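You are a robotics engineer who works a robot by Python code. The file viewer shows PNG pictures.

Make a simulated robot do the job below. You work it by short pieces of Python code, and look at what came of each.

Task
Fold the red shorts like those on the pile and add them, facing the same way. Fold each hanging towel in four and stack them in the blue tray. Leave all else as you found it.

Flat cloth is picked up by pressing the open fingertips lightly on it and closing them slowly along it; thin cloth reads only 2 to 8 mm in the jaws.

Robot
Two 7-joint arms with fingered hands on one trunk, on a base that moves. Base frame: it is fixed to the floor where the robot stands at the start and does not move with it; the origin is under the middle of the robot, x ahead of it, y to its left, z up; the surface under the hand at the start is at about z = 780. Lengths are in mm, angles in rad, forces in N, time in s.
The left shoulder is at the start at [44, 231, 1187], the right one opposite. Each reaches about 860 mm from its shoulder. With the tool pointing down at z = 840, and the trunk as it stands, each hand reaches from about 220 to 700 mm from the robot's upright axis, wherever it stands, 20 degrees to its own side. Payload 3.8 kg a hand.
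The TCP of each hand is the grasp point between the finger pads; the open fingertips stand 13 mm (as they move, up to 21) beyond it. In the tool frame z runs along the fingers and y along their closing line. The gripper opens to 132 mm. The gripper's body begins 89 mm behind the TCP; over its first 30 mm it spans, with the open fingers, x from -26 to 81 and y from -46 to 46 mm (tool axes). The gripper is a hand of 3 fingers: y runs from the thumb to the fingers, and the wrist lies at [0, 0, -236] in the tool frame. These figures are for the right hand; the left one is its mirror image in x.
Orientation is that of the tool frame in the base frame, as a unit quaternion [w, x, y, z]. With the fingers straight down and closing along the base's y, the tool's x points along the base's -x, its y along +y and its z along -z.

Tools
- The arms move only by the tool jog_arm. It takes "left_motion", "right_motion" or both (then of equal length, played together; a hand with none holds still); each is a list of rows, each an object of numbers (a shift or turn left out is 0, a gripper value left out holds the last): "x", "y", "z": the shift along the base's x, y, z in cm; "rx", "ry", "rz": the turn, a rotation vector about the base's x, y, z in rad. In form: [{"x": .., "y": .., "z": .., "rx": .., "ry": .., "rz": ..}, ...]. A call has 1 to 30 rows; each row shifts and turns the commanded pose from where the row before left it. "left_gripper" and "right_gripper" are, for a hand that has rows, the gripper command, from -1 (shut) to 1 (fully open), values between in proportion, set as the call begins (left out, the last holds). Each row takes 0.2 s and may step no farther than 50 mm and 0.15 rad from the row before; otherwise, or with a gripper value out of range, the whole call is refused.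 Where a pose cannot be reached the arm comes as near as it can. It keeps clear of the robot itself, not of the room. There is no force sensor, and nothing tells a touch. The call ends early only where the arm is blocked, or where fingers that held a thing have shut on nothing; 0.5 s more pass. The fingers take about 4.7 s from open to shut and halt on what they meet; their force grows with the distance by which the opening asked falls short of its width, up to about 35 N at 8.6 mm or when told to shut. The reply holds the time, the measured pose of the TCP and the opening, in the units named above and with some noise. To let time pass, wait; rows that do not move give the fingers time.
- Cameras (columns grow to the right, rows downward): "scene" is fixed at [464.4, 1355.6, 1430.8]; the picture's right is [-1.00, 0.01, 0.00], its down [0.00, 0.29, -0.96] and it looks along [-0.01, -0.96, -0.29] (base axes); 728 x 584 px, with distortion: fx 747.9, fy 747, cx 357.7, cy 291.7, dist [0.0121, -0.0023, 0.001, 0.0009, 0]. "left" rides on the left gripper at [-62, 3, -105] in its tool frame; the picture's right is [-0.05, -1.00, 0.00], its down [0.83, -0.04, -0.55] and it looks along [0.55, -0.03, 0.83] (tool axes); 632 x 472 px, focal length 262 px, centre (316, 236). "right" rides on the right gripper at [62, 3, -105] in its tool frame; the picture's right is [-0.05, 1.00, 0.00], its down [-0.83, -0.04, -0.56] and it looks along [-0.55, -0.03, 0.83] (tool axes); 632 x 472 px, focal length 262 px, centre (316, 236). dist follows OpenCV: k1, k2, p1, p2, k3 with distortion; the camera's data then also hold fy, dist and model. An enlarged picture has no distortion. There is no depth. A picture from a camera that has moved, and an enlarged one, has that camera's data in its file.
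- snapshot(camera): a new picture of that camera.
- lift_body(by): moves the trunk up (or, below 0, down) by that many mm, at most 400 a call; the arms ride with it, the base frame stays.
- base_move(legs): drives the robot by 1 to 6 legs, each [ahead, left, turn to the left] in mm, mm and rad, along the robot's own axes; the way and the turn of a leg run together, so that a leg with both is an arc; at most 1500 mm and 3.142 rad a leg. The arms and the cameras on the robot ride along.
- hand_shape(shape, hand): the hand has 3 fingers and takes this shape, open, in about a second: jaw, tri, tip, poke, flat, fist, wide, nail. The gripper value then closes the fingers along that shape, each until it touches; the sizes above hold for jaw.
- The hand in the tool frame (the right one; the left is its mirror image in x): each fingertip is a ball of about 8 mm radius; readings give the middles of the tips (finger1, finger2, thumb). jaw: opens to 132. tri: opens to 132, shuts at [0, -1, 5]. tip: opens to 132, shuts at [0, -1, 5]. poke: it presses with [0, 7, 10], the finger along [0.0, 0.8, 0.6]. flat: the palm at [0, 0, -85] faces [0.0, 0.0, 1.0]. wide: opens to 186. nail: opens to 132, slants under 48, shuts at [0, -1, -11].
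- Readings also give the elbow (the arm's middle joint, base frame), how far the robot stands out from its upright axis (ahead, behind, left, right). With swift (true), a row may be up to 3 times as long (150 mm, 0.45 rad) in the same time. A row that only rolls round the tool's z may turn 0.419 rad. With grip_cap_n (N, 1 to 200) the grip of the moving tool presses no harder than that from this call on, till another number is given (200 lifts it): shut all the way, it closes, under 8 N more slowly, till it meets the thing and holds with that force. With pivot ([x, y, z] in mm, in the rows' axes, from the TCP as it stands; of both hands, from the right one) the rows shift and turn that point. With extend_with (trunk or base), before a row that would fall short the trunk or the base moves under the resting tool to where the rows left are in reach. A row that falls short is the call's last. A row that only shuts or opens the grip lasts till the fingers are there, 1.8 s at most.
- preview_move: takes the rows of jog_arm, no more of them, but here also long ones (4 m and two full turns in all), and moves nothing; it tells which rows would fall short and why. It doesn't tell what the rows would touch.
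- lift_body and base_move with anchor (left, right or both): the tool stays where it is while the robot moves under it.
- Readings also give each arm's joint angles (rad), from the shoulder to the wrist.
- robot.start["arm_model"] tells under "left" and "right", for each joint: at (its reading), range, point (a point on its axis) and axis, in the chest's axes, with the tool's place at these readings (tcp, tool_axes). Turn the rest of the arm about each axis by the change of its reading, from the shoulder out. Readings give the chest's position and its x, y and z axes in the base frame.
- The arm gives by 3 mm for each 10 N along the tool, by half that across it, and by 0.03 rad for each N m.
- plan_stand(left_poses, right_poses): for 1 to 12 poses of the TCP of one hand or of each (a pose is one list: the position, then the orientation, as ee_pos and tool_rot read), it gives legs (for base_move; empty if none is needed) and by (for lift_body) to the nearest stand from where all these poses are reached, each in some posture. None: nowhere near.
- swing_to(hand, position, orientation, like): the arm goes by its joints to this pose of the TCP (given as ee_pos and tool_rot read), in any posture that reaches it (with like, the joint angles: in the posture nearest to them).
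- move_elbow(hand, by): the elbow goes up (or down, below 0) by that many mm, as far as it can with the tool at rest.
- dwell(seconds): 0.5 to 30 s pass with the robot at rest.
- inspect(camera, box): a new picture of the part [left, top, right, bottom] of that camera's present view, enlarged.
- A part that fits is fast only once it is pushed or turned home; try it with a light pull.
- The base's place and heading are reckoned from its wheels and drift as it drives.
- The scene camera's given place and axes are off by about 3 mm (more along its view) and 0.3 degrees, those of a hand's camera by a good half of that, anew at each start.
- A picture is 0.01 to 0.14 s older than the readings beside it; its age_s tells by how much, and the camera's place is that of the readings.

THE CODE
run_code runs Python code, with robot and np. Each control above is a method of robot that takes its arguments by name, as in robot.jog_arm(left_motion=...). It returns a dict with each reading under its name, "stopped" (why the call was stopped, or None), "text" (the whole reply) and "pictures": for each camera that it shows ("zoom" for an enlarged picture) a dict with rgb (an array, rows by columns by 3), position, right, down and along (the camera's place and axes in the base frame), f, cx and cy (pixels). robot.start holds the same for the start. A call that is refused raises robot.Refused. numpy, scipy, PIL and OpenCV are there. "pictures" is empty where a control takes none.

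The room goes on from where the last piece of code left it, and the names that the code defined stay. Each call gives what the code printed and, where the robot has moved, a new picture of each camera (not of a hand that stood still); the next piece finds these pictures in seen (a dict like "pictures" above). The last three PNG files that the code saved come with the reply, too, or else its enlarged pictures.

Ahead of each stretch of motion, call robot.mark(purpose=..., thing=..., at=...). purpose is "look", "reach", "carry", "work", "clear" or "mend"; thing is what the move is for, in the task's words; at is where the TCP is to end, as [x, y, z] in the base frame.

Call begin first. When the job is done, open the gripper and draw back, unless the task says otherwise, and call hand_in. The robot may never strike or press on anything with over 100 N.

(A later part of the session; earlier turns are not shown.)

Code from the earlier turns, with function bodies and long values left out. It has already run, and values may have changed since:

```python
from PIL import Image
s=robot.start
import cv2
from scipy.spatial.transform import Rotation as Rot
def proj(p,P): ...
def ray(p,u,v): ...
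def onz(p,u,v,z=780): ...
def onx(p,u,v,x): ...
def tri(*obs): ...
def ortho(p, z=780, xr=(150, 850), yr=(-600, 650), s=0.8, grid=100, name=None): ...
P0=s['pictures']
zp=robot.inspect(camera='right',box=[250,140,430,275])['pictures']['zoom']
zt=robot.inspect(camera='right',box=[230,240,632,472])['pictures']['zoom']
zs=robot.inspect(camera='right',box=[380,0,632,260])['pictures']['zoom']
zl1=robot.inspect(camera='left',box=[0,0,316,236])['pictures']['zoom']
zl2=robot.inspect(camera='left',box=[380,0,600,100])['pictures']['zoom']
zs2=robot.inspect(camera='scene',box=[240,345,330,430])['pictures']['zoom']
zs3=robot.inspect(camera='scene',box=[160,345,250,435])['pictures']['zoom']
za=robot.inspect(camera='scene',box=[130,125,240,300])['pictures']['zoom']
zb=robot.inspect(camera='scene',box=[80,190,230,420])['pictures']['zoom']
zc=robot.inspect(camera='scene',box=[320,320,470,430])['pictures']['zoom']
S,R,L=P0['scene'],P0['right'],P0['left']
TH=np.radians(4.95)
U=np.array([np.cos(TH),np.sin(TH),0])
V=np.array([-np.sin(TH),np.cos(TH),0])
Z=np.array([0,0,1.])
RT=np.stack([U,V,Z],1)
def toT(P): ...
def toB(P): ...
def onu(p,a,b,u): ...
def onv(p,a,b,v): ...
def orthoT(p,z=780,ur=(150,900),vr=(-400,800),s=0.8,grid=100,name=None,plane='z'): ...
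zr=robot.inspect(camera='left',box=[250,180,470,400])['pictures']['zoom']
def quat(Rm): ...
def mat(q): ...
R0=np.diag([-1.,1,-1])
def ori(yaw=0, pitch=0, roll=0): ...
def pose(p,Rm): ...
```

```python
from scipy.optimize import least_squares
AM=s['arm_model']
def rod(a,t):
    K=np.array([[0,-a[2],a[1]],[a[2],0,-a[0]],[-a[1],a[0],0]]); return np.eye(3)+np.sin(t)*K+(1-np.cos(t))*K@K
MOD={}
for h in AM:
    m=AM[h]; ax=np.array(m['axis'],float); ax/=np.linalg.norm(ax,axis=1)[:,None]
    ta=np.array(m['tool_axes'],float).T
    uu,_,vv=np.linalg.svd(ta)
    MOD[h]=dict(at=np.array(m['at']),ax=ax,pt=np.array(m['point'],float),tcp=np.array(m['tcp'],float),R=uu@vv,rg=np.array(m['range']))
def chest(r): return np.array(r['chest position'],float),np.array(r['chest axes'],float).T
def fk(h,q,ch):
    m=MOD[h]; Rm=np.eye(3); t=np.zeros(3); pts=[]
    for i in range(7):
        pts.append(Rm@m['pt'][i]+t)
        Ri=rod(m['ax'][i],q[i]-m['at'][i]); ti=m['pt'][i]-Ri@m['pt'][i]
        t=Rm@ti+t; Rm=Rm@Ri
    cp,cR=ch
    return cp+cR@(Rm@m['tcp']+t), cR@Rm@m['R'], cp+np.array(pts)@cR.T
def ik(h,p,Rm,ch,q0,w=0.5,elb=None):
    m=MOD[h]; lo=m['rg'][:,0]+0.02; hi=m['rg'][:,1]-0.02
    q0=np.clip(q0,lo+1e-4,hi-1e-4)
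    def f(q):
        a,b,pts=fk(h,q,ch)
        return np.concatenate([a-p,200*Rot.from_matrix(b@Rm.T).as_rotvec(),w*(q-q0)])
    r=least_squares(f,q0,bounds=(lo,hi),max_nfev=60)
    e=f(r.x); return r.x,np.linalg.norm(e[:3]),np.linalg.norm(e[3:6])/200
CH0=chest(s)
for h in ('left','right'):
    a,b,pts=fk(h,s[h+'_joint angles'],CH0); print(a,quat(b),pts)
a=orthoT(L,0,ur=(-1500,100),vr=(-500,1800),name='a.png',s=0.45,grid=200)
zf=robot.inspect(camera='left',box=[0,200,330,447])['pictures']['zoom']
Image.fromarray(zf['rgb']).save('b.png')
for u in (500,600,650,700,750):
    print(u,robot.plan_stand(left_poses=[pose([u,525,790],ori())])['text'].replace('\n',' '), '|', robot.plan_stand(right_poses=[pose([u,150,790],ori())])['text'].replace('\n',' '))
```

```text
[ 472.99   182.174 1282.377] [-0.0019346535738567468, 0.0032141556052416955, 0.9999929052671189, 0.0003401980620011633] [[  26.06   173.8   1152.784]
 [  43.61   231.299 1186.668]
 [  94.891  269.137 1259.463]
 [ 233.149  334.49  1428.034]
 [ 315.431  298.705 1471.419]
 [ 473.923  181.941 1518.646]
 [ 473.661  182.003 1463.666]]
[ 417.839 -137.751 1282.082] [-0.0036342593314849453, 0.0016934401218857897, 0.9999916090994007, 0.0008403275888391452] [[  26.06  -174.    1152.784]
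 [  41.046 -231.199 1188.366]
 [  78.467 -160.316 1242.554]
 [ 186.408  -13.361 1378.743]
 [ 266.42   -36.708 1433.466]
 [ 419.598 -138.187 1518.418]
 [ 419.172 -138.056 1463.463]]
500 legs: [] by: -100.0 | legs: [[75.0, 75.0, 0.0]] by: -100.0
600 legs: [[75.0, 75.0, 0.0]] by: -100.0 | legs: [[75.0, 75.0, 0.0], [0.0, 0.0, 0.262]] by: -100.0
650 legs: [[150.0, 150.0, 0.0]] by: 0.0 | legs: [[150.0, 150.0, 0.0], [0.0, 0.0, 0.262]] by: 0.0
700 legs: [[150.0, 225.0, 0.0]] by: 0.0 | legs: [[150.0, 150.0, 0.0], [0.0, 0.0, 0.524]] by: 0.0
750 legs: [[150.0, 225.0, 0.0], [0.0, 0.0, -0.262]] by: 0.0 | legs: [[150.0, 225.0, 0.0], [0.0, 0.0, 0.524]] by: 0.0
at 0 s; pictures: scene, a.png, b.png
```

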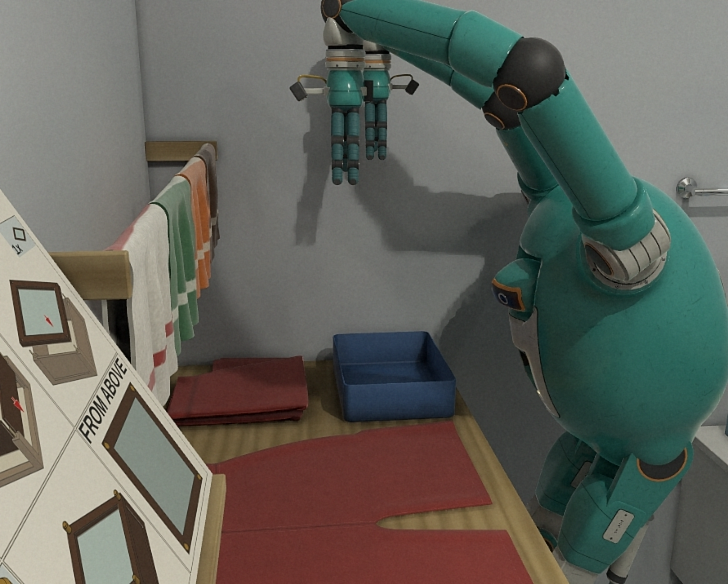

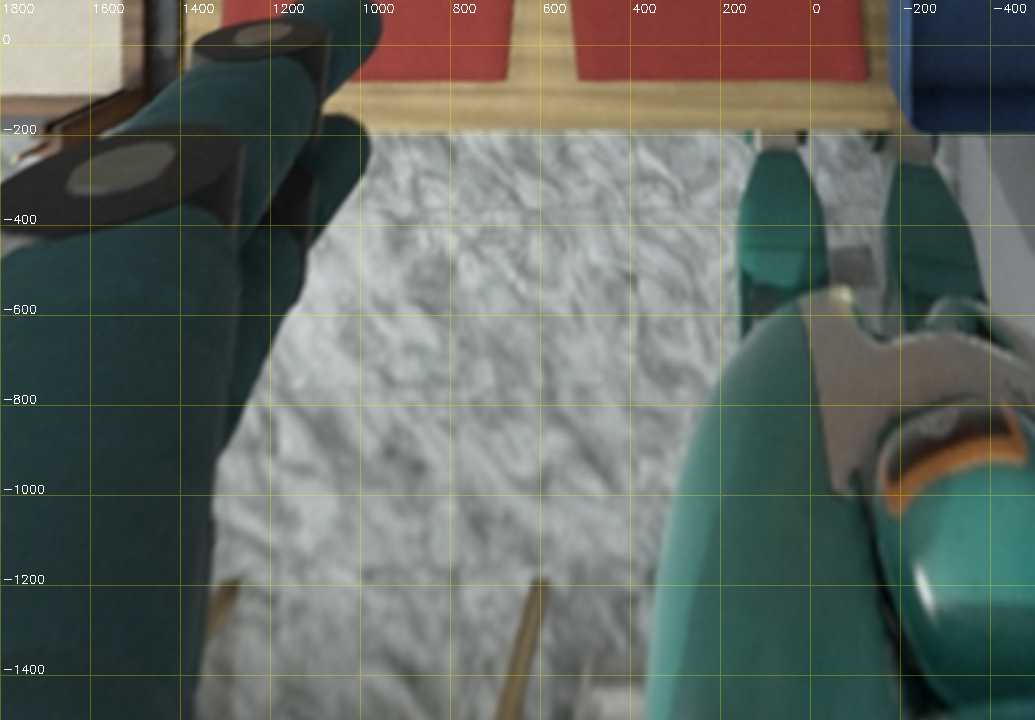

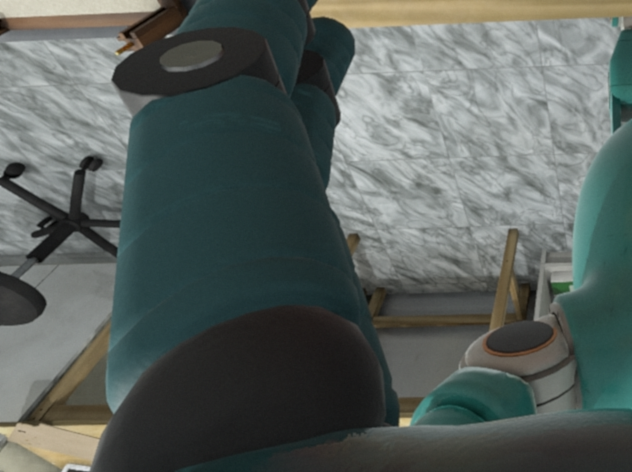

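```python
for u in (780,820,900,1000):
    print(u,robot.plan_stand(left_poses=[pose([u,300,790],ori())])['text'].replace('\n',' '), '|', robot.plan_stand(right_poses=[pose([u,150,790],ori())])['text'].replace('\n',' '))
for yawL in (0,90,-90,180):
  for yawR in (0,90,-90,180):
    print(yawL,yawR,robot.plan_stand(left_poses=[pose([300,630,790],ori(yawL))],right_poses=[pose([715,520,790],ori(yawR))])['text'].replace('\n',' '),'|',
      robot.plan_stand(right_poses=[pose([300,630,790],ori(yawR))],left_poses=[pose([715,520,790],ori(yawL))])['text'].replace('\n',' '))
r=robot.preview_move(left_motion=[{'x':-10,'y':10,'z':-40}])
print(r)
```

```text
780 legs: [[150.0, 75.0, 0.0], [0.0, 0.0, -0.524]] by: 0.0 | legs: [[150.0, 300.0, 0.0], [0.0, 0.0, 0.524]] by: 0.0
820 legs: [[150.0, 75.0, 0.0], [0.0, 0.0, -0.524]] by: 0.0 | legs: [[75.0, 150.0, 0.0], [0.0, 0.0, 1.047]] by: -100.0
900 legs: [[75.0, 300.0, 0.0], [0.0, 0.0, -1.047]] by: -100.0 | legs: [[75.0, 225.0, 0.0], [0.0, 0.0, 1.047]] by: -100.0
1000 legs: None by: None | legs: None by: None
0 0 legs: [[75.0, 375.0, 0.0], [0.0, 0.0, 1.047]] by: 0.0 | legs: [[75.0, 375.0, 0.0], [0.0, 0.0, 0.262]] by: -100.0
0 90 legs: [[75.0, 375.0, 0.0], [0.0, 0.0, 1.047]] by: 0.0 | legs: [[75.0, 375.0, 0.0], [0.0, 0.0, 0.262]] by: -100.0
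0 -90 legs: [[75.0, 375.0, 0.0], [0.0, 0.0, 1.047]] by: 0.0 | legs: [[75.0, 375.0, 0.0], [0.0, 0.0, 0.262]] by: -100.0
0 180 legs: [[75.0, 375.0, 0.0], [0.0, 0.0, 1.047]] by: 0.0 | legs: [[75.0, 375.0, 0.0], [0.0, 0.0, 0.262]] by: -100.0
90 0 legs: [[75.0, 375.0, 0.0], [0.0, 0.0, 1.047]] by: 0.0 | legs: [[75.0, 375.0, 0.0], [0.0, 0.0, 0.262]] by: -100.0
90 90 legs: [[75.0, 375.0, 0.0], [0.0, 0.0, 1.047]] by: 0.0 | legs: [[75.0, 375.0, 0.0], [0.0, 0.0, 0.262]] by: -100.0
90 -90 legs: [[75.0, 375.0, 0.0], [0.0, 0.0, 1.047]] by: 0.0 | legs: [[75.0, 375.0, 0.0], [0.0, 0.0, 0.262]] by: -100.0
90 180 legs: [[75.0, 375.0, 0.0], [0.0, 0.0, 1.047]] by: 0.0 | legs: [[75.0, 375.0, 0.0], [0.0, 0.0, 0.262]] by: -100.0
-90 0 legs: [[75.0, 375.0, 0.0], [0.0, 0.0, 1.047]] by: 0.0 | legs: [[75.0, 375.0, 0.0], [0.0, 0.0, 0.262]] by: -100.0
-90 90 legs: [[75.0, 375.0, 0.0], [0.0, 0.0, 1.047]] by: 0.0 | legs: [[75.0, 375.0, 0.0], [0.0, 0.0, 0.262]] by: -100.0
-90 -90 legs: [[75.0, 375.0, 0.0], [0.0, 0.0, 1.047]] by: 0.0 | legs: [[75.0, 375.0, 0.0], [0.0, 0.0, 0.262]] by: -100.0
-90 180 legs: [[75.0, 375.0, 0.0], [0.0, 0.0, 1.047]] by: 0.0 | legs: [[75.0, 375.0, 0.0], [0.0, 0.0, 0.262]] by: -100.0
180 0 legs: [[75.0, 375.0, 0.0], [0.0, 0.0, 1.047]] by: 0.0 | legs: [[75.0, 375.0, 0.0], [0.0, 0.0, 0.262]] by: -100.0
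180 90 legs: [[75.0, 375.0, 0.0], [0.0, 0.0, 1.047]] by: 0.0 | legs: [[75.0, 375.0, 0.0], [0.0, 0.0, 0.262]] by: -100.0
180 -90 legs: [[75.0, 375.0, 0.0], [0.0, 0.0, 1.047]] by: 0.0 | legs: [[75.0, 375.0, 0.0], [0.0, 0.0, 0.262]] by: -100.0
180 180 legs: [[75.0, 375.0, 0.0], [0.0, 0.0, 1.047]] by: 0.0 | legs: [[75.0, 375.0, 0.0], [0.0, 0.0, 0.262]] by: -100.0
{'stopped': None, 'text': 'every row is in reach\nleft fingertips at the last pose, as now bent (base frame): [[385.0, 357.0, 877.0], [361.0, 357.0, 877.0], [372.0, 208.0, 878.0]]', 'every row is in reach': '', 'left fingertips at the last pose, as now bent (base frame)': [[385.0, 357.0, 877.0], [361.0, 357.0, 877.0], [372.0, 208.0, 878.0]], 'pictures': {}}
at 0 s; pictures: scene
```

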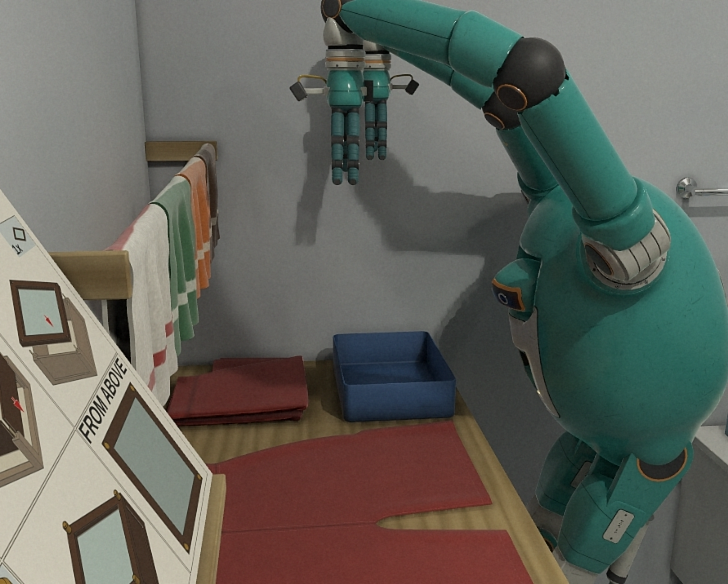

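```python
import time
from scipy.spatial.transform import Slerp
ST=dict(s)
def upd(r):
    for k,v in r.items():
        if k not in('pictures',): ST[k]=v
    return r
def cur(h): return toT(ST[h+'_ee_pos']),mat(ST[h+'_tool_rot'])
def rowsof(p0,R0_,seq):
    rows=[];p=np.array(p0,float);Rm=R0_
    for P,Q in seq:
        d=(np.array(P)-p)/10; rv=Rot.from_matrix(Q@Rm.T).as_rotvec()
        rows.append(dict(x=float(d[0]),y=float(d[1]),z=float(d[2]),rx=float(rv[0]),ry=float(rv[1]),rz=float(rv[2])))
        p=np.array(P,float);Rm=Q
    return rows
def Rz(a): return Rot.from_rotvec([0,0,a]).as_matrix()
def standB(st): return toB([st[0],st[1],0]),TH+np.radians(st[2])
def virt(st,p,Q):
    b,a=standB(st); x,y,hd=ST['robot x, y, heading']
    M=Rz(hd-a); return M@(toB(p)-b)+np.array([x,y,0]),M@Q
def prev(st,L=None,Rr=None):
    kw={}
    for h,seq in(('left',L),('right',Rr)):
        if seq: kw[h+'_motion']=rowsof(ST[h+'_ee_pos'],mat(ST[h+'_tool_rot']),[virt(st,p,Q) for p,Q in seq])
    try: t=robot.preview_move(**kw)['text']
    except robot.Refused as e: t='REF '+str(e)
    return ' | '.join(l for l in t.split('\n') if 'fingertips at' not in l)
t0=time.time()
for st in [(70,430,30),(70,380,30),(90,380,20),(60,330,30),(60,330,40)]:
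    print(st,prev(st,L=[([330,625,1000],ori(st[2])),([315,625,790],ori(0))],Rr=[([600,400,1000],ori(st[2],20)),([700,520,790],ori(0,10))]))
print(time.time()-t0)
for st in [(30,30,10),(30,100,0),(30,150,0),(30,100,15),(20,200,0),(20,200,-15)]:
    print(st,prev(st,L=[([350,200,1000],ori(0)),([315,55,800],ori(0))],Rr=[([600,100,1000],ori(0,40)),([700,158,800],ori(0,45,20))]))
print(time.time()-t0)
```

```text
(70, 430, 30) every row is in reach
(70, 380, 30) every row is in reach
(90, 380, 20) right hand would fall short: row 1, 2 (row 1: joint 1, 2, 3 at its end (1 is at the shoulder); short by 88.0 mm and 0.122 rad; another posture of the arm reaches the last pose; with extend_with the robot looks for a place from which the rows are in reach)
(60, 330, 30) every row is in reach
(60, 330, 40) every row is in reach
0.5349199771881104
(30, 30, 10) right hand would fall short: row 1, 2 (row 1: joint 1, 2 at its end (1 is at the shoulder); short by 211.0 mm and 0.454 rad; another posture of the arm reaches the last pose; with extend_with the robot looks for a place from which the rows are in reach)
(30, 100, 0) right hand would fall short: row 1, 2 (row 1: joint 1, 2 at its end (1 is at the shoulder); short by 223.0 mm and 0.454 rad; another posture of the arm reaches the last pose; with extend_with the robot looks for a place from which the rows are in reach)
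(30, 150, 0) right hand would fall short: row 1, 2 (row 1: joint 1, 2 at its end (1 is at the shoulder); short by 188.0 mm and 0.401 rad; another posture of the arm reaches the last pose; with extend_with the robot looks for a place from which the rows are in reach)
(30, 100, 15) right hand would fall short: row 1, 2 (row 1: joint 1, 2, 3 at its end (1 is at the shoulder); short by 135.0 mm and 0.332 rad; another posture of the arm reaches the last pose; with extend_with the robot looks for a place from which the rows are in reach)
(20, 200, 0) right hand would fall short: row 1, 2 (row 1: joint 1, 2, 3 at its end (1 is at the shoulder); short by 130.0 mm and 0.279 rad; another posture of the arm reaches the last pose; with extend_with the robot looks for a place from which the rows are in reach)
(20, 200, -15) right hand would fall short: row 1, 2 (row 1: joint 1, 2 at its end (1 is at the shoulder); short by 236.0 mm and 0.489 rad; another posture of the arm reaches the last pose; with extend_with the robot looks for a place from which the rows are in reach)
1.425616979598999
at 0 s; pictures: scene
```

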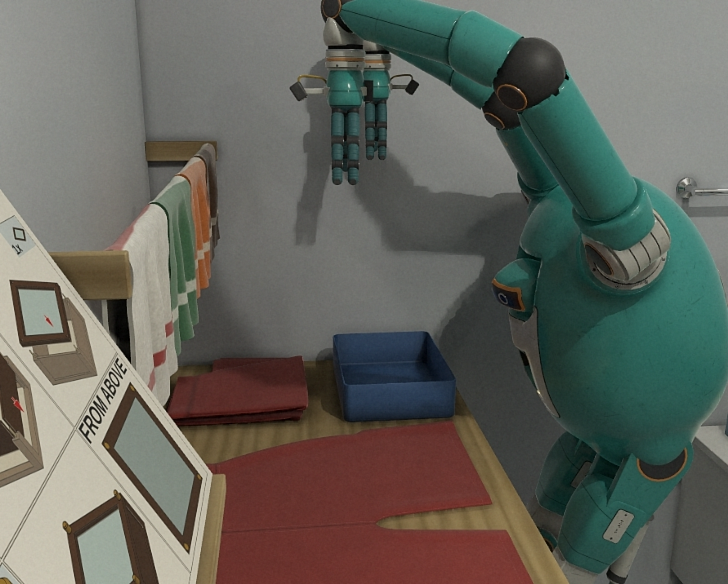

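```python
CHrel_p=Rz(0.001)@(CH0[0]-np.array([-1.7,-2.5,0])); CHrel_R=Rz(0.001)@CH0[1]
def chest_at(st):
    b,a=standB(st); return b+Rz(a)@CHrel_p, Rz(a)@CHrel_R
def swiv(h,q,ch):
    a,b,pts=fk(h,q,ch); Sh,E,W=pts[1],pts[3],pts[5]
    n=(W-Sh)/np.linalg.norm(W-Sh); up=Z-n*n[2]; up/=np.linalg.norm(up); out=np.cross(up,n)*(1 if h=='left' else -1)
    e=E-Sh; return np.degrees(np.arctan2(e@out,e@up))  # 0 up, 90 out, 180 down
def iks(h,p,Q,ch,sw,q0=None):
    m=MOD[h]; lo=m['rg'][:,0]; hi=m['rg'][:,1]
    sg=1 if h=='left' else -1
    best=None
    seeds=[q0] if q0 is not None else [np.array([1.3,0.9,-1.0*sg,1.0,a,b,c]) for a,b in((-0.5*sg,1.2),(1.5*sg,1.0),(-1.5*sg,-1.0),(2*sg,-1.0)) for c in(-1.5,1.5)]
    for q in seeds:
        def f(q):
            a,b,pts=fk(h,q,ch); Sh,E,W=pts[1],pts[3],pts[5]
            n=(W-Sh)/np.linalg.norm(W-Sh); up=Z-n*n[2]; up/=np.linalg.norm(up); out=np.cross(up,n)*sg; e=E-Sh
            d=(np.degrees(np.arctan2(e@out,e@up))-sw+180)%360-180
            return np.concatenate([a-toB(p),200*Rot.from_matrix(b@Q.T).as_rotvec(),[0.05*d]])
        r=least_squares(f,np.clip(q,lo+.01,hi-.01),bounds=(lo,hi),max_nfev=50)
        mg=min((r.x-lo)[[0,1,2,4,5,6]].min(),(hi-r.x).min())
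        sc=np.sqrt(2*r.cost)-0.3*min(mg,0.8)-(0.3 if r.x[5]>0 else 0)
        if best is None or sc<best[0]: best=(sc,r.x,np.sqrt(2*r.cost))
    return best[1],best[2]
def show(h,p,Q,st,sws=(30,60,90,120)):
    ch=chest_at(st)
    for sw in sws:
        q,e=iks(h,p,Q,ch,sw); pts=toT(fk(h,q,ch)[2])
        print(h,sw,'err %.1f'%e,np.round(q,2),'E',pts[3].round(),'W',pts[5].round())
for h in('left','right'): print(swiv(h,s[h+'_joint angles'],CH0))
st=(70,380,30)
show('left',[315,625,790],ori(0),st); show('right',[700,520,790],ori(0,10),st); show('right',[700,520,790],ori(180,10),st)
st=(30,100,10)
show('left',[315,55,800],ori(0),st); show('right',[700,158,800],ori(0,35,25),st)
```

```text
55.856251745826484
-83.39227523996571
left 30 err 0.3 [ 2.19  0.55 -2.33  2.13 -1.71  0.55 -0.18] E [ 259.  769. 1282.] W [ 315.  625. 1026.]
left 60 err 0.0 [ 1.88  0.76 -1.97  2.14 -1.8   0.94 -0.29] E [ 220.  844. 1207.] W [ 315.  625. 1026.]
left 90 err 0.0 [ 1.4   0.82 -1.44  2.14 -1.94  1.4  -0.44] E [ 166.  877. 1086.] W [ 315.  625. 1026.]
left 120 err 0.0 [ 0.96  0.65 -0.95  2.13 -2.16  1.84 -0.66] E [116. 840. 964.] W [ 315.  625. 1026.]
right 30 err 1.7 [ 1.7   0.74 -1.78  1.17  1.6  -1.04 -0.22] E [ 548.  275. 1154.] W [ 659.  520. 1023.]
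right 60 err 0.1 [ 1.72  0.73 -1.81  1.17  1.63 -1.02 -0.23] E [ 548.  278. 1159.] W [ 659.  520. 1023.]
right 90 err 0.0 [ 1.44  0.73 -1.27  1.17 -1.89  1.31  2.88] E [ 544.  252. 1090.] W [ 659.  520. 1023.]
right 120 err 0.0 [ 1.2   0.58 -0.74  1.16 -2.3   1.57  2.72] E [ 516.  257. 1018.] W [ 659.  520. 1023.]
right 30 err 0.6 [ 1.89  0.66 -2.18  1.16 -1.2   0.83 -0.28] E [ 538.  310. 1198.] W [ 659.  520. 1023.]
right 60 err 0.1 [ 1.71  0.73 -1.81  1.17 -1.51  1.02 -0.23] E [ 548.  278. 1159.] W [ 659.  520. 1023.]
right 90 err 0.0 [ 1.44  0.73 -1.27  1.17 -1.89  1.31 -0.27] E [ 544.  252. 1090.] W [ 659.  520. 1023.]
right 120 err 0.0 [ 1.2   0.58 -0.74  1.16 -2.3   1.57 -0.42] E [ 516.  257. 1018.] W [ 659.  520. 1023.]
left 30 err 0.3 [ 2.31  0.07 -2.07  1.84 -1.32  0.62  0.24] E [ 331.  236. 1274.] W [ 315.   55. 1036.]
left 60 err 0.0 [ 2.03  0.19 -1.85  1.85 -1.58  0.96  0.3 ] E [ 359.  296. 1208.] W [ 315.   55. 1036.]
left 90 err 0.0 [ 1.64  0.24 -1.54  1.85 -1.84  1.39  0.24] E [ 356.  345. 1096.] W [ 315.   55. 1036.]
left 120 err 0.0 [ 1.26  0.16 -1.22  1.85 -2.13  1.8   0.06] E [308. 349. 984.] W [ 315.   55. 1036.]
right 30 err 2.7 [ 1.45  0.69 -1.46  1.35  0.74 -0.71  0.15] E [ 431. -170. 1082.] W [565.  76. 975.]
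right 60 err 1.5 [ 1.39  0.68 -1.36  1.35  0.72 -0.75  0.08] E [ 426. -173. 1066.] W [565.  76. 975.]
right 90 err 0.8 [ 1.22  0.61 -1.05  1.35 -2.5   0.88  3.  ] E [ 406. -174. 1017.] W [565.  76. 976.]
right 120 err 0.0 [ 1.1   0.53 -0.83  1.34 -2.58  0.96  2.84] E [ 387. -165.  982.] W [564.  76. 976.]
at 0 s; pictures: none, as the robot has not moved
```

```python
for st in [(60,100,25),(60,100,20),(50,120,20),(40,130,15),(60,130,15),(50,150,10),(60,180,15),(60,200,20),(60,250,25)]:
    b=np.array([315,55])-st[:2]; a=np.radians(st[2])
    print(st,'ahead %.0f left %.0f'%(b[0]*np.cos(a)+b[1]*np.sin(a),-b[0]*np.sin(a)+b[1]*np.cos(a)),prev(st,L=[([350,st[1]+250,900],ori(0)),([335,230,900],ori(0)),([320,120,880],ori(0)),([315,55,800],ori(0))]))
zb2=robot.inspect(camera='scene',box=[0,180,260,584])
```

```text
(60, 100, 25) ahead 212 left -149 every row is in reach
(60, 100, 20) ahead 224 left -130 every row is in reach
(50, 120, 20) ahead 227 left -152 every row is in reach
(40, 130, 15) ahead 246 left -144 every row is in reach
(60, 130, 15) ahead 227 left -138 every row is in reach
(50, 150, 10) ahead 244 left -140 every row is in reach
(60, 180, 15) ahead 214 left -187 every row is in reach
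(60, 200, 20) ahead 190 left -223 every row is in reach
(60, 250, 25) ahead 149 left -284 left hand would fall short: row 4 (row 4: joint 2 at its end (1 is at the shoulder); short by 16.0 mm and 0.0 rad; the last pose is in reach with the trunk moved by -50.0 mm; with extend_with the robot looks for a place from which the rows are in reach)
at 0 s; pictures: scene, 094_zoom.png
```

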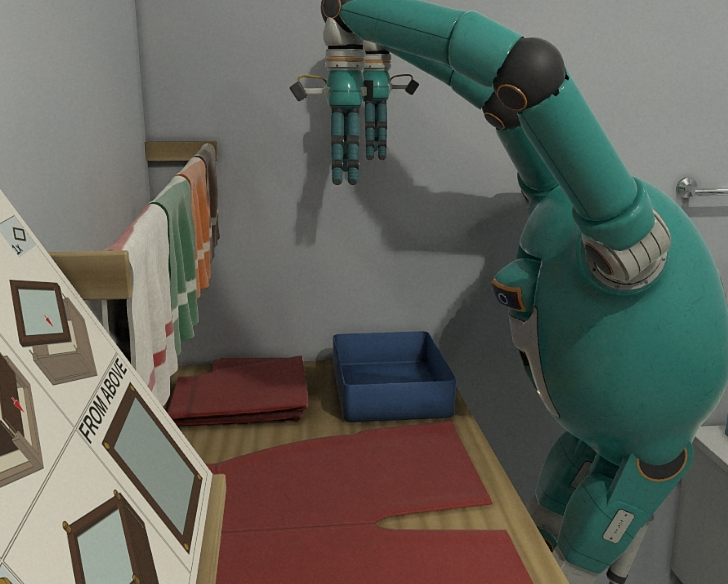

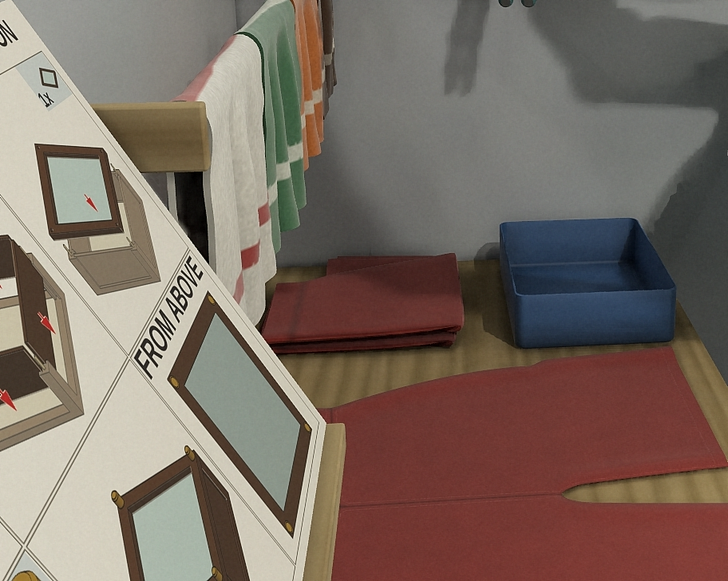

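```python
def stand():
    x,y,hd=ST['robot x, y, heading']; p=toT([x,y,0]); return (float(p[0]),float(p[1]),float(np.degrees(hd-TH)))
def leg_to(st,frm=None):
    if frm is None: x,y,hd=ST['robot x, y, heading']; b0=np.array([x,y,0])
    else: b0,hd=standB(frm)
    b,a=standB(st); d=(Rz(-hd)@(b-b0))[:2]; t=a-hd
    if abs(t)>1e-3:
        Vm=np.array([[np.sin(t),-(1-np.cos(t))],[1-np.cos(t),np.sin(t)]])/t; d=np.linalg.solve(Vm,d)
    return [float(d[0]),float(d[1]),float(t)]
def rep():
    print('t',ST['t'],'stand',np.round(stand(),1),'stopped',ST.get('stopped'))
    ch=chest(ST)
    for h in('left','right'):
        p,Q=cur(h); print(h,p.round(1),'z-axis',(Q[:,2]@RT).round(2),'y-axis',(Q[:,1]@RT).round(2),'open',ST[h+'_opening'],'q',np.round(ST[h+'_joint angles'],2),'E',toT(ST[h+'_elbow']).round(),'sw %.0f'%swiv(h,ST[h+'_joint angles'],ch))
def mark(purpose,thing,p): robot.mark(purpose=purpose,thing=thing,at=[float(x) for x in toB(p)])
mark('reach','red shorts',[315,625,790])
print(leg_to((58,385,25)))
r=upd(robot.base_move(legs=[leg_to((58,385,25))])); print(r['text']); rep()
```

```text
[127.69152483878155, 375.3392070605869, 0.5237261109723017]
t: 4.0
left_ee_pos: [339.3, 784.4, 1281.9]
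left_tool_rot: [-0.003, -0.263, 0.965, 0.0]
left_opening: 132.0
left_shape: jaw
left_fingertips: [[-12.0, 74.0, 5.0], [12.1, 74.1, 4.5], [-0.4, -75.6, 4.0]]
left_joint angles: [2.712, 0.979, -2.011, 1.197, -0.74, 1.81, -0.942]
left_elbow: [55.0, 792.0, 1428.1]
right_ee_pos: [456.9, 481.8, 1281.6]
right_tool_rot: [-0.004, -0.265, 0.964, 0.0]
right_opening: 132.0
right_shape: jaw
right_fingertips: [[11.1, 73.8, 4.8], [-11.8, 74.6, 5.3], [0.3, -74.9, 4.1]]
right_joint angles: [2.866, -0.237, 2.089, 1.41, 0.986, 2.009, 0.988]
right_elbow: [194.0, 470.0, 1378.1]
trunk travel left (down, up): [-453.0, 29.0]
robot x, y, heading: [26.6, 385.5, 0.537]
stands out: [560.0, 280.0, 410.0, 310.0]
chest position: [32.8, 388.5, 1157.8]
chest axes: [[0.8308, 0.4967, -0.2509], [-0.5131, 0.8583, 0.0003], [0.2155, 0.1285, 0.968]]
t 4.0 stand [ 59.8 381.8  25.8] stopped None
left [ 405.7  752.2 1281.9] z-axis [-0.01 -0.   -1.  ] y-axis [-0.43  0.9   0.  ] open 132.0 q [ 2.71  0.98 -2.01  1.2  -0.74  1.81 -0.94] E [ 123.  784. 1428.] sw 56
right [ 496.8  440.6 1281.6] z-axis [-0.01 -0.   -1.  ] y-axis [-0.44  0.9   0.  ] open 132.0 q [ 2.87 -0.24  2.09  1.41  0.99  2.01  0.99] E [ 234.  452. 1378.] sw -83
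at 4 s; pictures: scene, right, left
```

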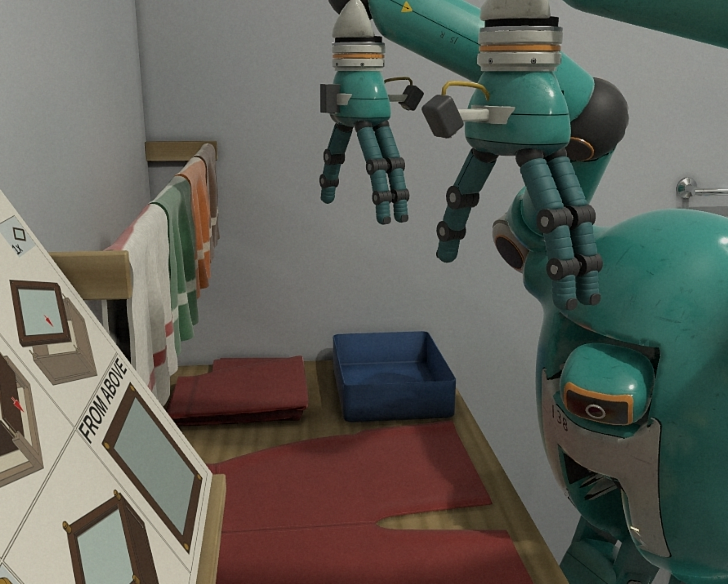

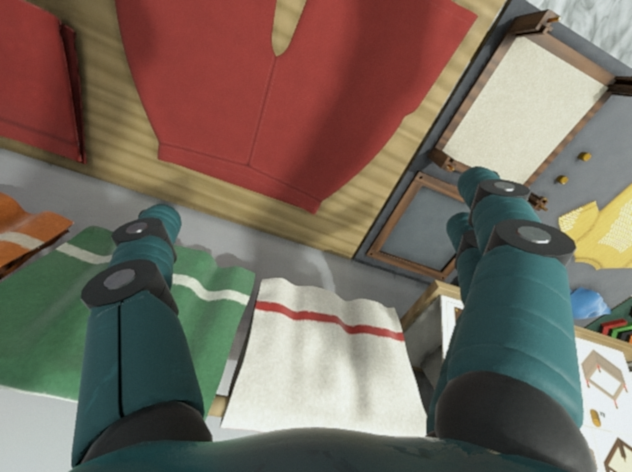

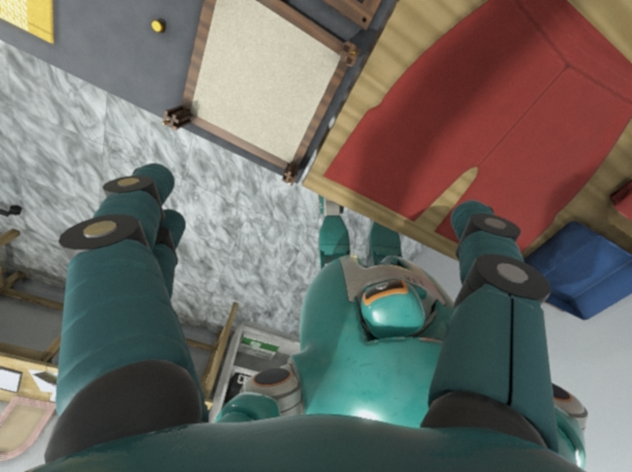

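```python
P1=dict(seen)
R1,L1=P1['right'],P1['left']
a=orthoT(R1,779,ur=(180,900),vr=(-100,900),name='a.png',s=1.0,grid=50)
a=orthoT(L1,779,ur=(180,900),vr=(-100,900),name='b.png',s=1.0,grid=50)
a=orthoT(R1,728,ur=(1000,1400),vr=(100,900),plane='u',name='c.png',s=1.25,grid=50)
zw=robot.inspect(camera='right',box=[190,240,490,464])['pictures']['zoom']
```

```text
at 4 s; pictures: a.png, b.png, c.png
```

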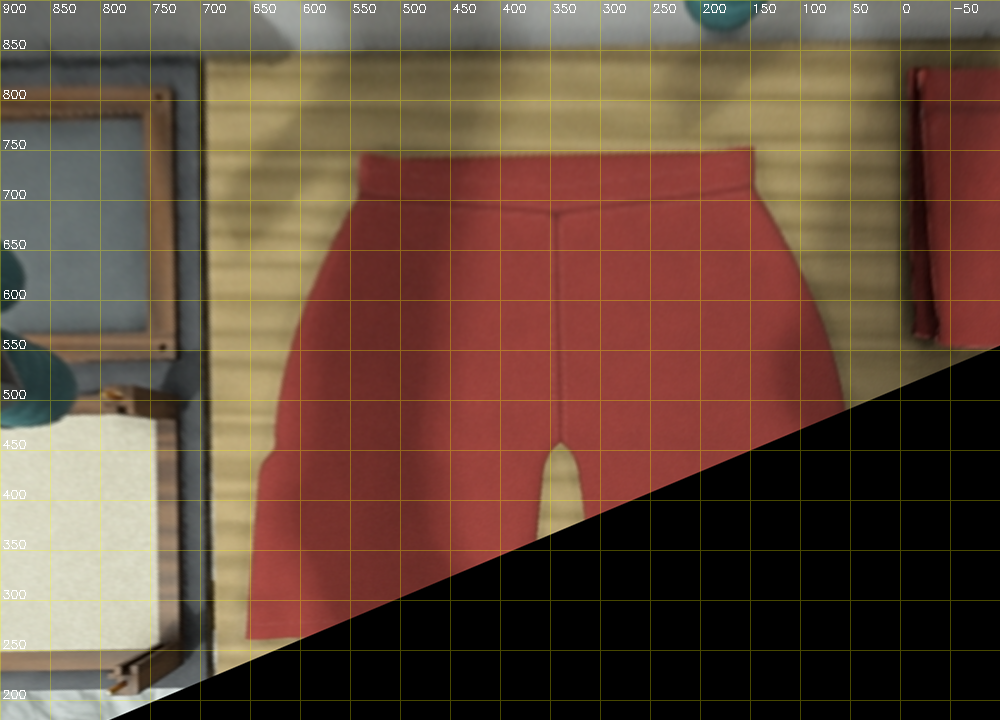

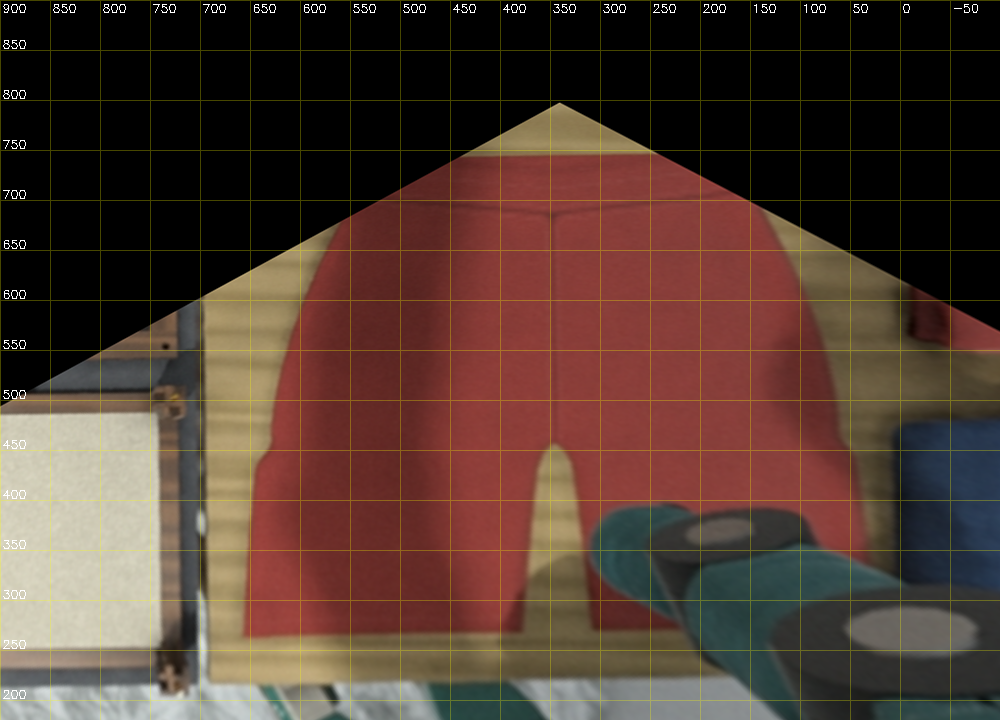

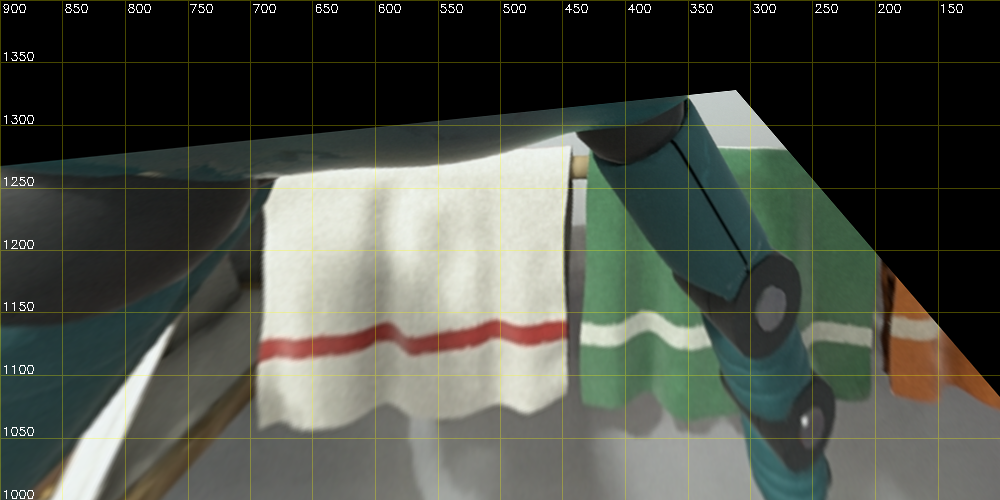

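```python
TH0=np.radians(4.95); RT0=Rz(TH0)
FR=dict(th=TH0,o=np.zeros(3))
def toT(P): return (np.array(P,float)-FR['o'])@Rz(FR['th'])
def toB(P): return np.array(P,float)@Rz(FR['th']).T+FR['o']
def QT(Q): return Rz(-FR['th'])@Q
def QB(Q): return Rz(FR['th'])@Q
def cT(p,scene=False):
    q=dict(p); Rm=RT0 if scene else Rz(FR['th']); o=np.zeros(3) if scene else FR['o']
    q['position']=(p['position']-o)@Rm
    for k in('right','down','along'): q[k]=p[k]@Rm
    return q
def fixframe(meas,true):
    # meas: points in the present T frame; true: where they should be
    A=np.array(meas,float)[:,:2];B=np.array(true,float)[:,:2];a=A.mean(0);b=B.mean(0)
    H=(A-a).T@(B-b); ang=np.arctan2(H[0,1]-H[1,0],H[0,0]+H[1,1]) if len(A)>1 else 0
    aB=toB([*a,0]); FR['th']-=ang; FR['o']=aB-Rz(FR['th'])@np.array([*b,0])
    print('turned %.2f deg'%np.degrees(ang),'res',(((A-a)@Rz(ang)[:2,:2].T+b)-B).round(1).tolist())
def ori(yaw=0,pitch=0,roll=0):
    return Rot.from_rotvec([np.radians(roll),0,0]).as_matrix()@Rot.from_rotvec([0,-np.radians(pitch),0]).as_matrix()@Rz(np.radians(yaw))@R0
def cur(h): return toT(ST[h+'_ee_pos']),QT(mat(ST[h+'_tool_rot']))
def stand():
    x,y,hd=ST['robot x, y, heading']; p=toT([x,y,0]); return (float(p[0]),float(p[1]),float(np.degrees(hd-FR['th'])))
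def standB(st): return toB([st[0],st[1],0]),FR['th']+np.radians(st[2])
def virt(st,p,Q):
    if st is None: return toB(p),QB(Q)
    b,a=standB(st); x,y,hd=ST['robot x, y, heading']
    M=Rz(hd-a); return M@(toB(p)-b)+np.array([x,y,0]),M@QB(Q)
def chest_at(st): return np.array([st[0],st[1],0])+Rz(np.radians(st[2]))@CHrel_p, Rz(np.radians(st[2]))@CHrel_R
def chestT():
    a,b=chest(ST); return toT(a),QT(b)
def iks(h,p,Q,ch,sw,q0=None):
    m=MOD[h]; lo=m['rg'][:,0]; hi=m['rg'][:,1]; sg=1 if h=='left' else -1; best=None
    seeds=[q0] if q0 is not None else [np.array([1.5,0.7,-1.5,1.2,a,b,c]) for a,b in((-1.5,1.0),(-0.3,1.0),(1.5,-1.0),(-2.5,0.5)) for c in(-1.8,0,1.8)]
    for q in seeds:
        def f(q):
            a,b,pts=fk(h,q,ch); Sh,E,W=pts[1],pts[3],pts[5]
            n=(W-Sh)/np.linalg.norm(W-Sh); up=Z-n*n[2]; up/=np.linalg.norm(up); out=np.cross(up,n)*sg; e=E-Sh
            d=(np.degrees(np.arctan2(e@out,e@up))-sw+180)%360-180
            return np.concatenate([a-np.array(p),200*Rot.from_matrix(b@Q.T).as_rotvec(),[0.05*d]])
        r=least_squares(f,np.clip(q,lo+.01,hi-.01),bounds=(lo,hi),max_nfev=50)
        mg=min((r.x-lo)[[0,1,2,4,5,6]].min(),(hi-r.x).min())
        sc=np.sqrt(2*r.cost)-0.3*min(mg,0.8)-(0.3 if r.x[5]>0 else 0)
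        if best is None or sc<best[0]: best=(sc,r.x,np.sqrt(2*r.cost))
    return best[1],best[2]
def show(h,p,Q,st,sws=(30,60,90,120)):
    ch=chest_at(st)
    for sw in sws:
        q,e=iks(h,p,Q,ch,sw); pts=fk(h,q,ch)[2]
        print(h,sw,'err %.1f'%e,np.round(q,2),'E',pts[3].round(),'W',pts[5].round())
def rep():
    print('t',ST['t'],'stand',np.round(stand(),1),'stopped',ST.get('stopped'),'chest z',ST['chest position'][2])
    ch=chestT()
    for h in('left','right'):
        p,Q=cur(h); print(h,p.round(1),'z',Q[:,2].round(2),'y',Q[:,1].round(2),'open',ST[h+'_opening'],'q',np.round(ST[h+'_joint angles'],2),'E',toT(ST[h+'_elbow']).round(),'sw %.0f'%swiv(h,ST[h+'_joint angles'],ch))
def view(p,z=779,ur=(180,900),vr=(-350,750),s=0.9,grid=50,name=None,plane='z'):
    a=np.arange(ur[1],ur[0],-1/s); b=np.arange(vr[1],vr[0],-1/s); A,B=np.meshgrid(a,b,indexing='ij'); C=np.full(A.size,z)
    Pt=np.stack({'z':[A.ravel(),B.ravel(),C],'u':[C,B.ravel(),A.ravel()],'v':[B.ravel(),C,A.ravel()]}[plane],1)
    uv=proj(p,Pt).astype(np.float32)
    im=np.ascontiguousarray(cv2.remap(p['rgb'],uv[:,0].reshape(A.shape),uv[:,1].reshape(A.shape),cv2.INTER_CUBIC))
    if grid:
        ov=im.copy(); xs=range(int(np.ceil(ur[0]/grid))*grid,int(ur[1])+1,grid); ys=range(int(np.ceil(vr[0]/grid))*grid,int(vr[1])+1,grid)
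        for x in xs: r=int(round((ur[1]-x)*s)); cv2.line(ov,(0,r),(im.shape[1],r),(255,255,0),1)
        for y in ys: c=int(round((vr[1]-y)*s)); cv2.line(ov,(c,0),(c,im.shape[0]),(255,255,0),1)
        im=cv2.addWeighted(im,0.75,ov,0.25,0)
        for x in xs: cv2.putText(im,str(x),(2,int((ur[1]-x)*s)-2),0,0.4,(255,255,255),1)
        for y in ys: cv2.putText(im,str(y),(int((vr[1]-y)*s)+2,12),0,0.4,(255,255,255),1)
    if name: Image.fromarray(im).save(name)
    return im
def onp(p,a,b,val,ax=2):
    d=ray(p,a,b); o=p['position']; return o+d*(val-o[ax])/d[ax]
S0=cT(S,True);R0p=cT(R,True);L0p=cT(L,True)
fixframe([(456,343),(685.5,346.5),(268,378),(271,309),(746,540),(831,-10),(553,-30)],[(459,339),(688,339),(272,373),(273,305),(751,540),(830,-12),(551,-30)])
R1,L1=cT(P1['right']),cT(P1['left']); zwT=cT(zw)
rep()
print(tri((S0,377,523),(R0p,568,89),(L0p,224,114),(R1,275,56),(L1,476,166)))
print('hemL',tri((R1,477,15),(L1,324,176)),'waistL',tri((R1,316,214),(cT(zs,True),597,372)),'seam',tri((R1,248,164),(L1,568,66),(cT(zs,True),460,348)))
st=stand()
show('right',[600,480,950],ori(180,25),st,(45,60,75)); show('left',[320,625,900],ori(0),st,(45,60))
Image.fromarray(zw['rgb']).save('a.png')
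```

```text
turned -0.20 deg res [[-0.8, 1.1], [-0.3, 3.8], [-1.7, 2.8], [0.1, 1.7], [-2.1, -3.9], [2.0, -2.2], [2.9, -3.2]]
t 4.0 stand [ 62.1 380.2  25.6] stopped None chest z 1157.8
left [ 409.3  749.5 1281.9] z [-0.01 -0.   -1.  ] y [-0.43  0.9   0.  ] open 132.0 q [ 2.71  0.98 -2.01  1.2  -0.74  1.81 -0.94] E [ 127.  783. 1428.] sw 56
right [ 499.3  437.5 1281.6] z [-0.01 -0.   -1.  ] y [-0.43  0.9   0.  ] open 132.0 q [ 2.87 -0.24  2.09  1.41  0.99  2.01  0.99] E [ 236.  449. 1378.] sw -83
(array([460.074, 338.56 , 773.536]), [0.8, 1.4, 1.2, 3.5, 2.5])
hemL (array([265.461, 650.632, 778.357]), [1.2, 1.2]) waistL (array([744.346, 538.318, 787.898]), [1.3, 1.3]) seam (array([685.432, 342.639, 781.135]), [1.4, 1.3, 0.9])
right 45 err 0.0 [ 2.32  0.84 -2.14  1.9  -1.64  1.    0.37] E [ 488.  236. 1337.] W [ 500.  480. 1164.]
right 60 err 0.0 [ 2.1   0.93 -1.85  1.91 -1.76  1.23  0.34] E [ 513.  208. 1287.] W [ 500.  480. 1164.]
right 75 err 0.0 [ 1.86  0.95 -1.53  1.91 -1.87  1.45  0.28] E [ 529.  189. 1229.] W [ 500.  480. 1164.]
left 45 err 0.0 [ 2.34  0.86 -2.16  2.26 -1.4   0.79 -0.42] E [ 207.  810. 1342.] W [ 320.  625. 1136.]
left 60 err 0.0 [ 2.1   0.97 -1.88  2.27 -1.5   1.04 -0.38] E [ 198.  853. 1286.] W [ 320.  625. 1136.]
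at 4 s; pictures: a.png
```

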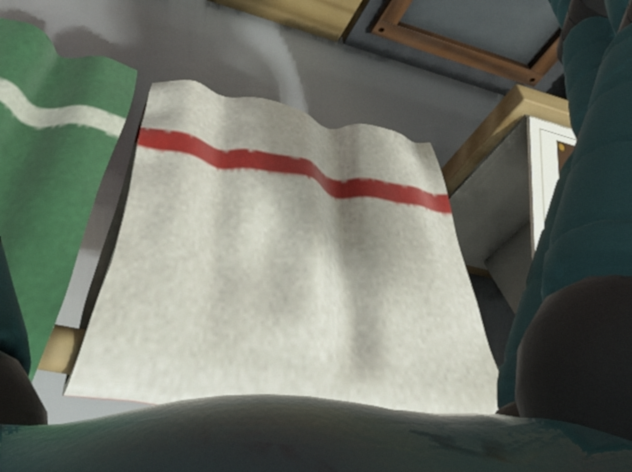

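```python
ch=chestT(); q0=np.array(ST['right_joint angles'])
for tgt,Q,sw in [([600,480,950],ori(180,25),60),([560,440,1000],ori(180,15),45),([500,420,1050],ori(180,10),45),([560,440,1000],ori(0,15),45)]:
    q1,e=iks('right',tgt,Q,ch,sw); print(tgt,q1.round(2),e)
    for t in np.linspace(0,1,9):
        a,b,pts=fk('right',q0+(q1-q0)*t,ch); print('  ',a.round(),'W',pts[5].round(),'E',pts[3].round(),b[:,2].round(2))
```

```text
[600, 480, 950] [ 2.1   0.92 -1.85  1.9  -1.75  1.23  0.33] 1.442824018043082e-13
   [ 499.  437. 1282.] W [ 501.  437. 1518.] E [ 236.  449. 1379.] [-0.01 -0.   -1.  ]
   [ 501.  230. 1370.] W [ 471.  303. 1593.] E [ 279.  423. 1398.] [ 0.13 -0.31 -0.94]
   [ 366.   89. 1441.] W [ 387.  220. 1637.] E [ 317.  398. 1407.] [-0.09 -0.55 -0.83]
   [ 176.  101. 1480.] W [ 288.  217. 1653.] E [ 353.  374. 1406.] [-0.47 -0.49 -0.73]
   [  54.  259. 1470.] W [ 219.  291. 1636.] E [ 389.  351. 1397.] [-0.7  -0.14 -0.7 ]
   [  77.  470. 1399.] W [ 216.  406. 1578.] E [ 425.  327. 1379.] [-0.59  0.27 -0.76]
   [ 232.  613. 1269.] W [ 285.  507. 1473.] E [ 460.  297. 1353.] [-0.23  0.45 -0.86]
   [ 437.  617. 1107.] W [ 396.  541. 1328.] E [ 492.  258. 1321.] [ 0.17  0.32 -0.93]
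   [600. 480. 950.] W [ 500.  480. 1164.] E [ 513.  208. 1287.] [ 0.42 -0.   -0.91]
[560, 440, 1000] [ 2.5   0.99 -2.2   1.99 -1.31  1.    0.13] 3.328434780299981e-13
   [ 499.  437. 1282.] W [ 501.  437. 1518.] E [ 236.  449. 1379.] [-0.01 -0.   -1.  ]
   [ 499.  223. 1392.] W [ 442.  285. 1612.] E [ 266.  417. 1409.] [ 0.24 -0.26 -0.93]
   [ 348.   65. 1459.] W [ 321.  193. 1656.] E [ 292.  386. 1429.] [ 0.12 -0.54 -0.83]
   [ 134.   59. 1469.] W [ 190.  193. 1656.] E [ 316.  357. 1440.] [-0.24 -0.57 -0.79]
   [ -13.  209. 1431.] W [ 108.  279. 1621.] E [ 342.  332. 1442.] [-0.51 -0.3  -0.81]
   [  -2.  422. 1355.] W [ 117.  403. 1559.] E [ 372.  307. 1436.] [-0.5   0.08 -0.86]
   [ 159.  574. 1251.] W [ 216.  502. 1469.] E [ 406.  276. 1424.] [-0.24  0.31 -0.92]
   [ 384.  582. 1128.] W [ 365.  521. 1355.] E [ 438.  235. 1404.] [ 0.08  0.26 -0.96]
   [ 560.  440. 1000.] W [ 499.  440. 1228.] E [ 463.  184. 1379.] [ 0.26 -0.   -0.97]
[500, 420, 1050] [ 2.69  1.06 -2.21  2.11 -1.1   1.06  0.08] 1.2030144625267094e-13
   [ 499.  437. 1282.] W [ 501.  437. 1518.] E [ 236.  449. 1379.] [-0.01 -0.   -1.  ]
   [ 496.  223. 1394.] W [ 433.  273. 1616.] E [ 262.  413. 1414.] [ 0.27 -0.21 -0.94]
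   [ 347.   59. 1451.] W [ 300.  169. 1654.] E [ 282.  376. 1440.] [ 0.2  -0.46 -0.86]
   [ 137.   37. 1443.] W [ 158.  160. 1644.] E [ 300.  343. 1455.] [-0.09 -0.52 -0.85]
   [ -12.  167. 1395.] W [  68.  240. 1605.] E [ 321.  313. 1462.] [-0.34 -0.31 -0.89]
   [ -13.  364. 1328.] W [  72.  363. 1549.] E [ 347.  282. 1461.] [-0.36  0.   -0.93]
   [ 129.  512. 1251.] W [ 170.  463. 1478.] E [ 377.  248. 1453.] [-0.18  0.21 -0.96]
   [ 335.  533. 1158.] W [ 321.  488. 1390.] E [ 407.  205. 1437.] [ 0.06  0.19 -0.98]
   [ 500.  420. 1050.] W [ 459.  420. 1283.] E [ 430.  153. 1414.] [ 0.17 -0.   -0.98]
[560, 440, 1000] [ 2.47  1.   -2.15  1.99 -1.34  1.03 -3.  ] 0.10473412245628395
   [ 499.  437. 1282.] W [ 501.  437. 1518.] E [ 236.  449. 1379.] [-0.01 -0.   -1.  ]
   [ 500.  224. 1389.] W [ 445.  285. 1611.] E [ 268.  417. 1408.] [ 0.23 -0.26 -0.94]
   [ 351.   66. 1455.] W [ 327.  192. 1654.] E [ 295.  385. 1428.] [ 0.1  -0.53 -0.84]
   [ 140.   60. 1468.] W [ 199.  190. 1656.] E [ 320.  356. 1438.] [-0.25 -0.55 -0.79]
   [  -5.  208. 1433.] W [ 118.  274. 1624.] E [ 347.  331. 1440.] [-0.52 -0.28 -0.81]
   [   6.  420. 1361.] W [ 125.  397. 1563.] E [ 378.  304. 1433.] [-0.51  0.1  -0.86]
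   [ 165.  572. 1257.] W [ 221.  497. 1474.] E [ 412.  272. 1419.] [-0.24  0.32 -0.92]
   [ 386.  580. 1131.] W [ 367.  518. 1359.] E [ 444.  231. 1399.] [ 0.08  0.26 -0.96]
   [ 560.  440. 1000.] W [ 499.  440. 1228.] E [ 468.  180. 1373.] [ 0.26 -0.   -0.97]
at 4 s; pictures: none, as the robot has not moved
```

```python
tgt=[510,450,1010];Q=ori(180,20)
q1,e=iks('right',tgt,Q,chestT(),65); print(q1.round(2),e)
mark('reach','red shorts',[702,515,790])
try:
    r=upd(robot.swing_to(hand='right',position=[float(x) for x in toB(tgt)],orientation=quat(QB(Q)),like=[float(x) for x in q1])); print(r['text'][:300]); rep()
except robot.Refused as e: print('REF',e)
```

```text
[ 2.19  1.04 -1.68  2.16 -1.57  1.38  0.43] 2.5981885252550897e-13
t: 12.6
left_ee_pos: [339.0, 784.8, 1282.2]
left_tool_rot: [-0.003, -0.263, 0.965, 0.0]
left_opening: 132.0
left_shape: jaw
left_fingertips: [[-12.0, 74.0, 5.0], [12.1, 74.1, 4.5], [-0.4, -75.6, 4.0]]
left_joint angles: [2.712, 0.981, -2.007, 1.197, -0.742, 1.812, -0.941]
left_elbow: [54.9, 792.9, 1
t 12.6 stand [ 62.  380.5  25.6] stopped None chest z 1157.5
left [ 409.1  749.9 1282.2] z [-0.01 -0.   -1.  ] y [-0.43  0.9   0.  ] open 132.0 q [ 2.71  0.98 -2.01  1.2  -0.74  1.81 -0.94] E [ 127.  783. 1427.] sw 56
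right [ 509.8  450.5 1009.6] z [ 0.34 -0.   -0.94] y [-0. -1. -0.] open 132.0 q [ 2.15  1.04 -1.63  2.16 -1.58  1.42  0.44] E [ 505.  172. 1307.] sw 67
at 13 s; pictures: scene, right
```

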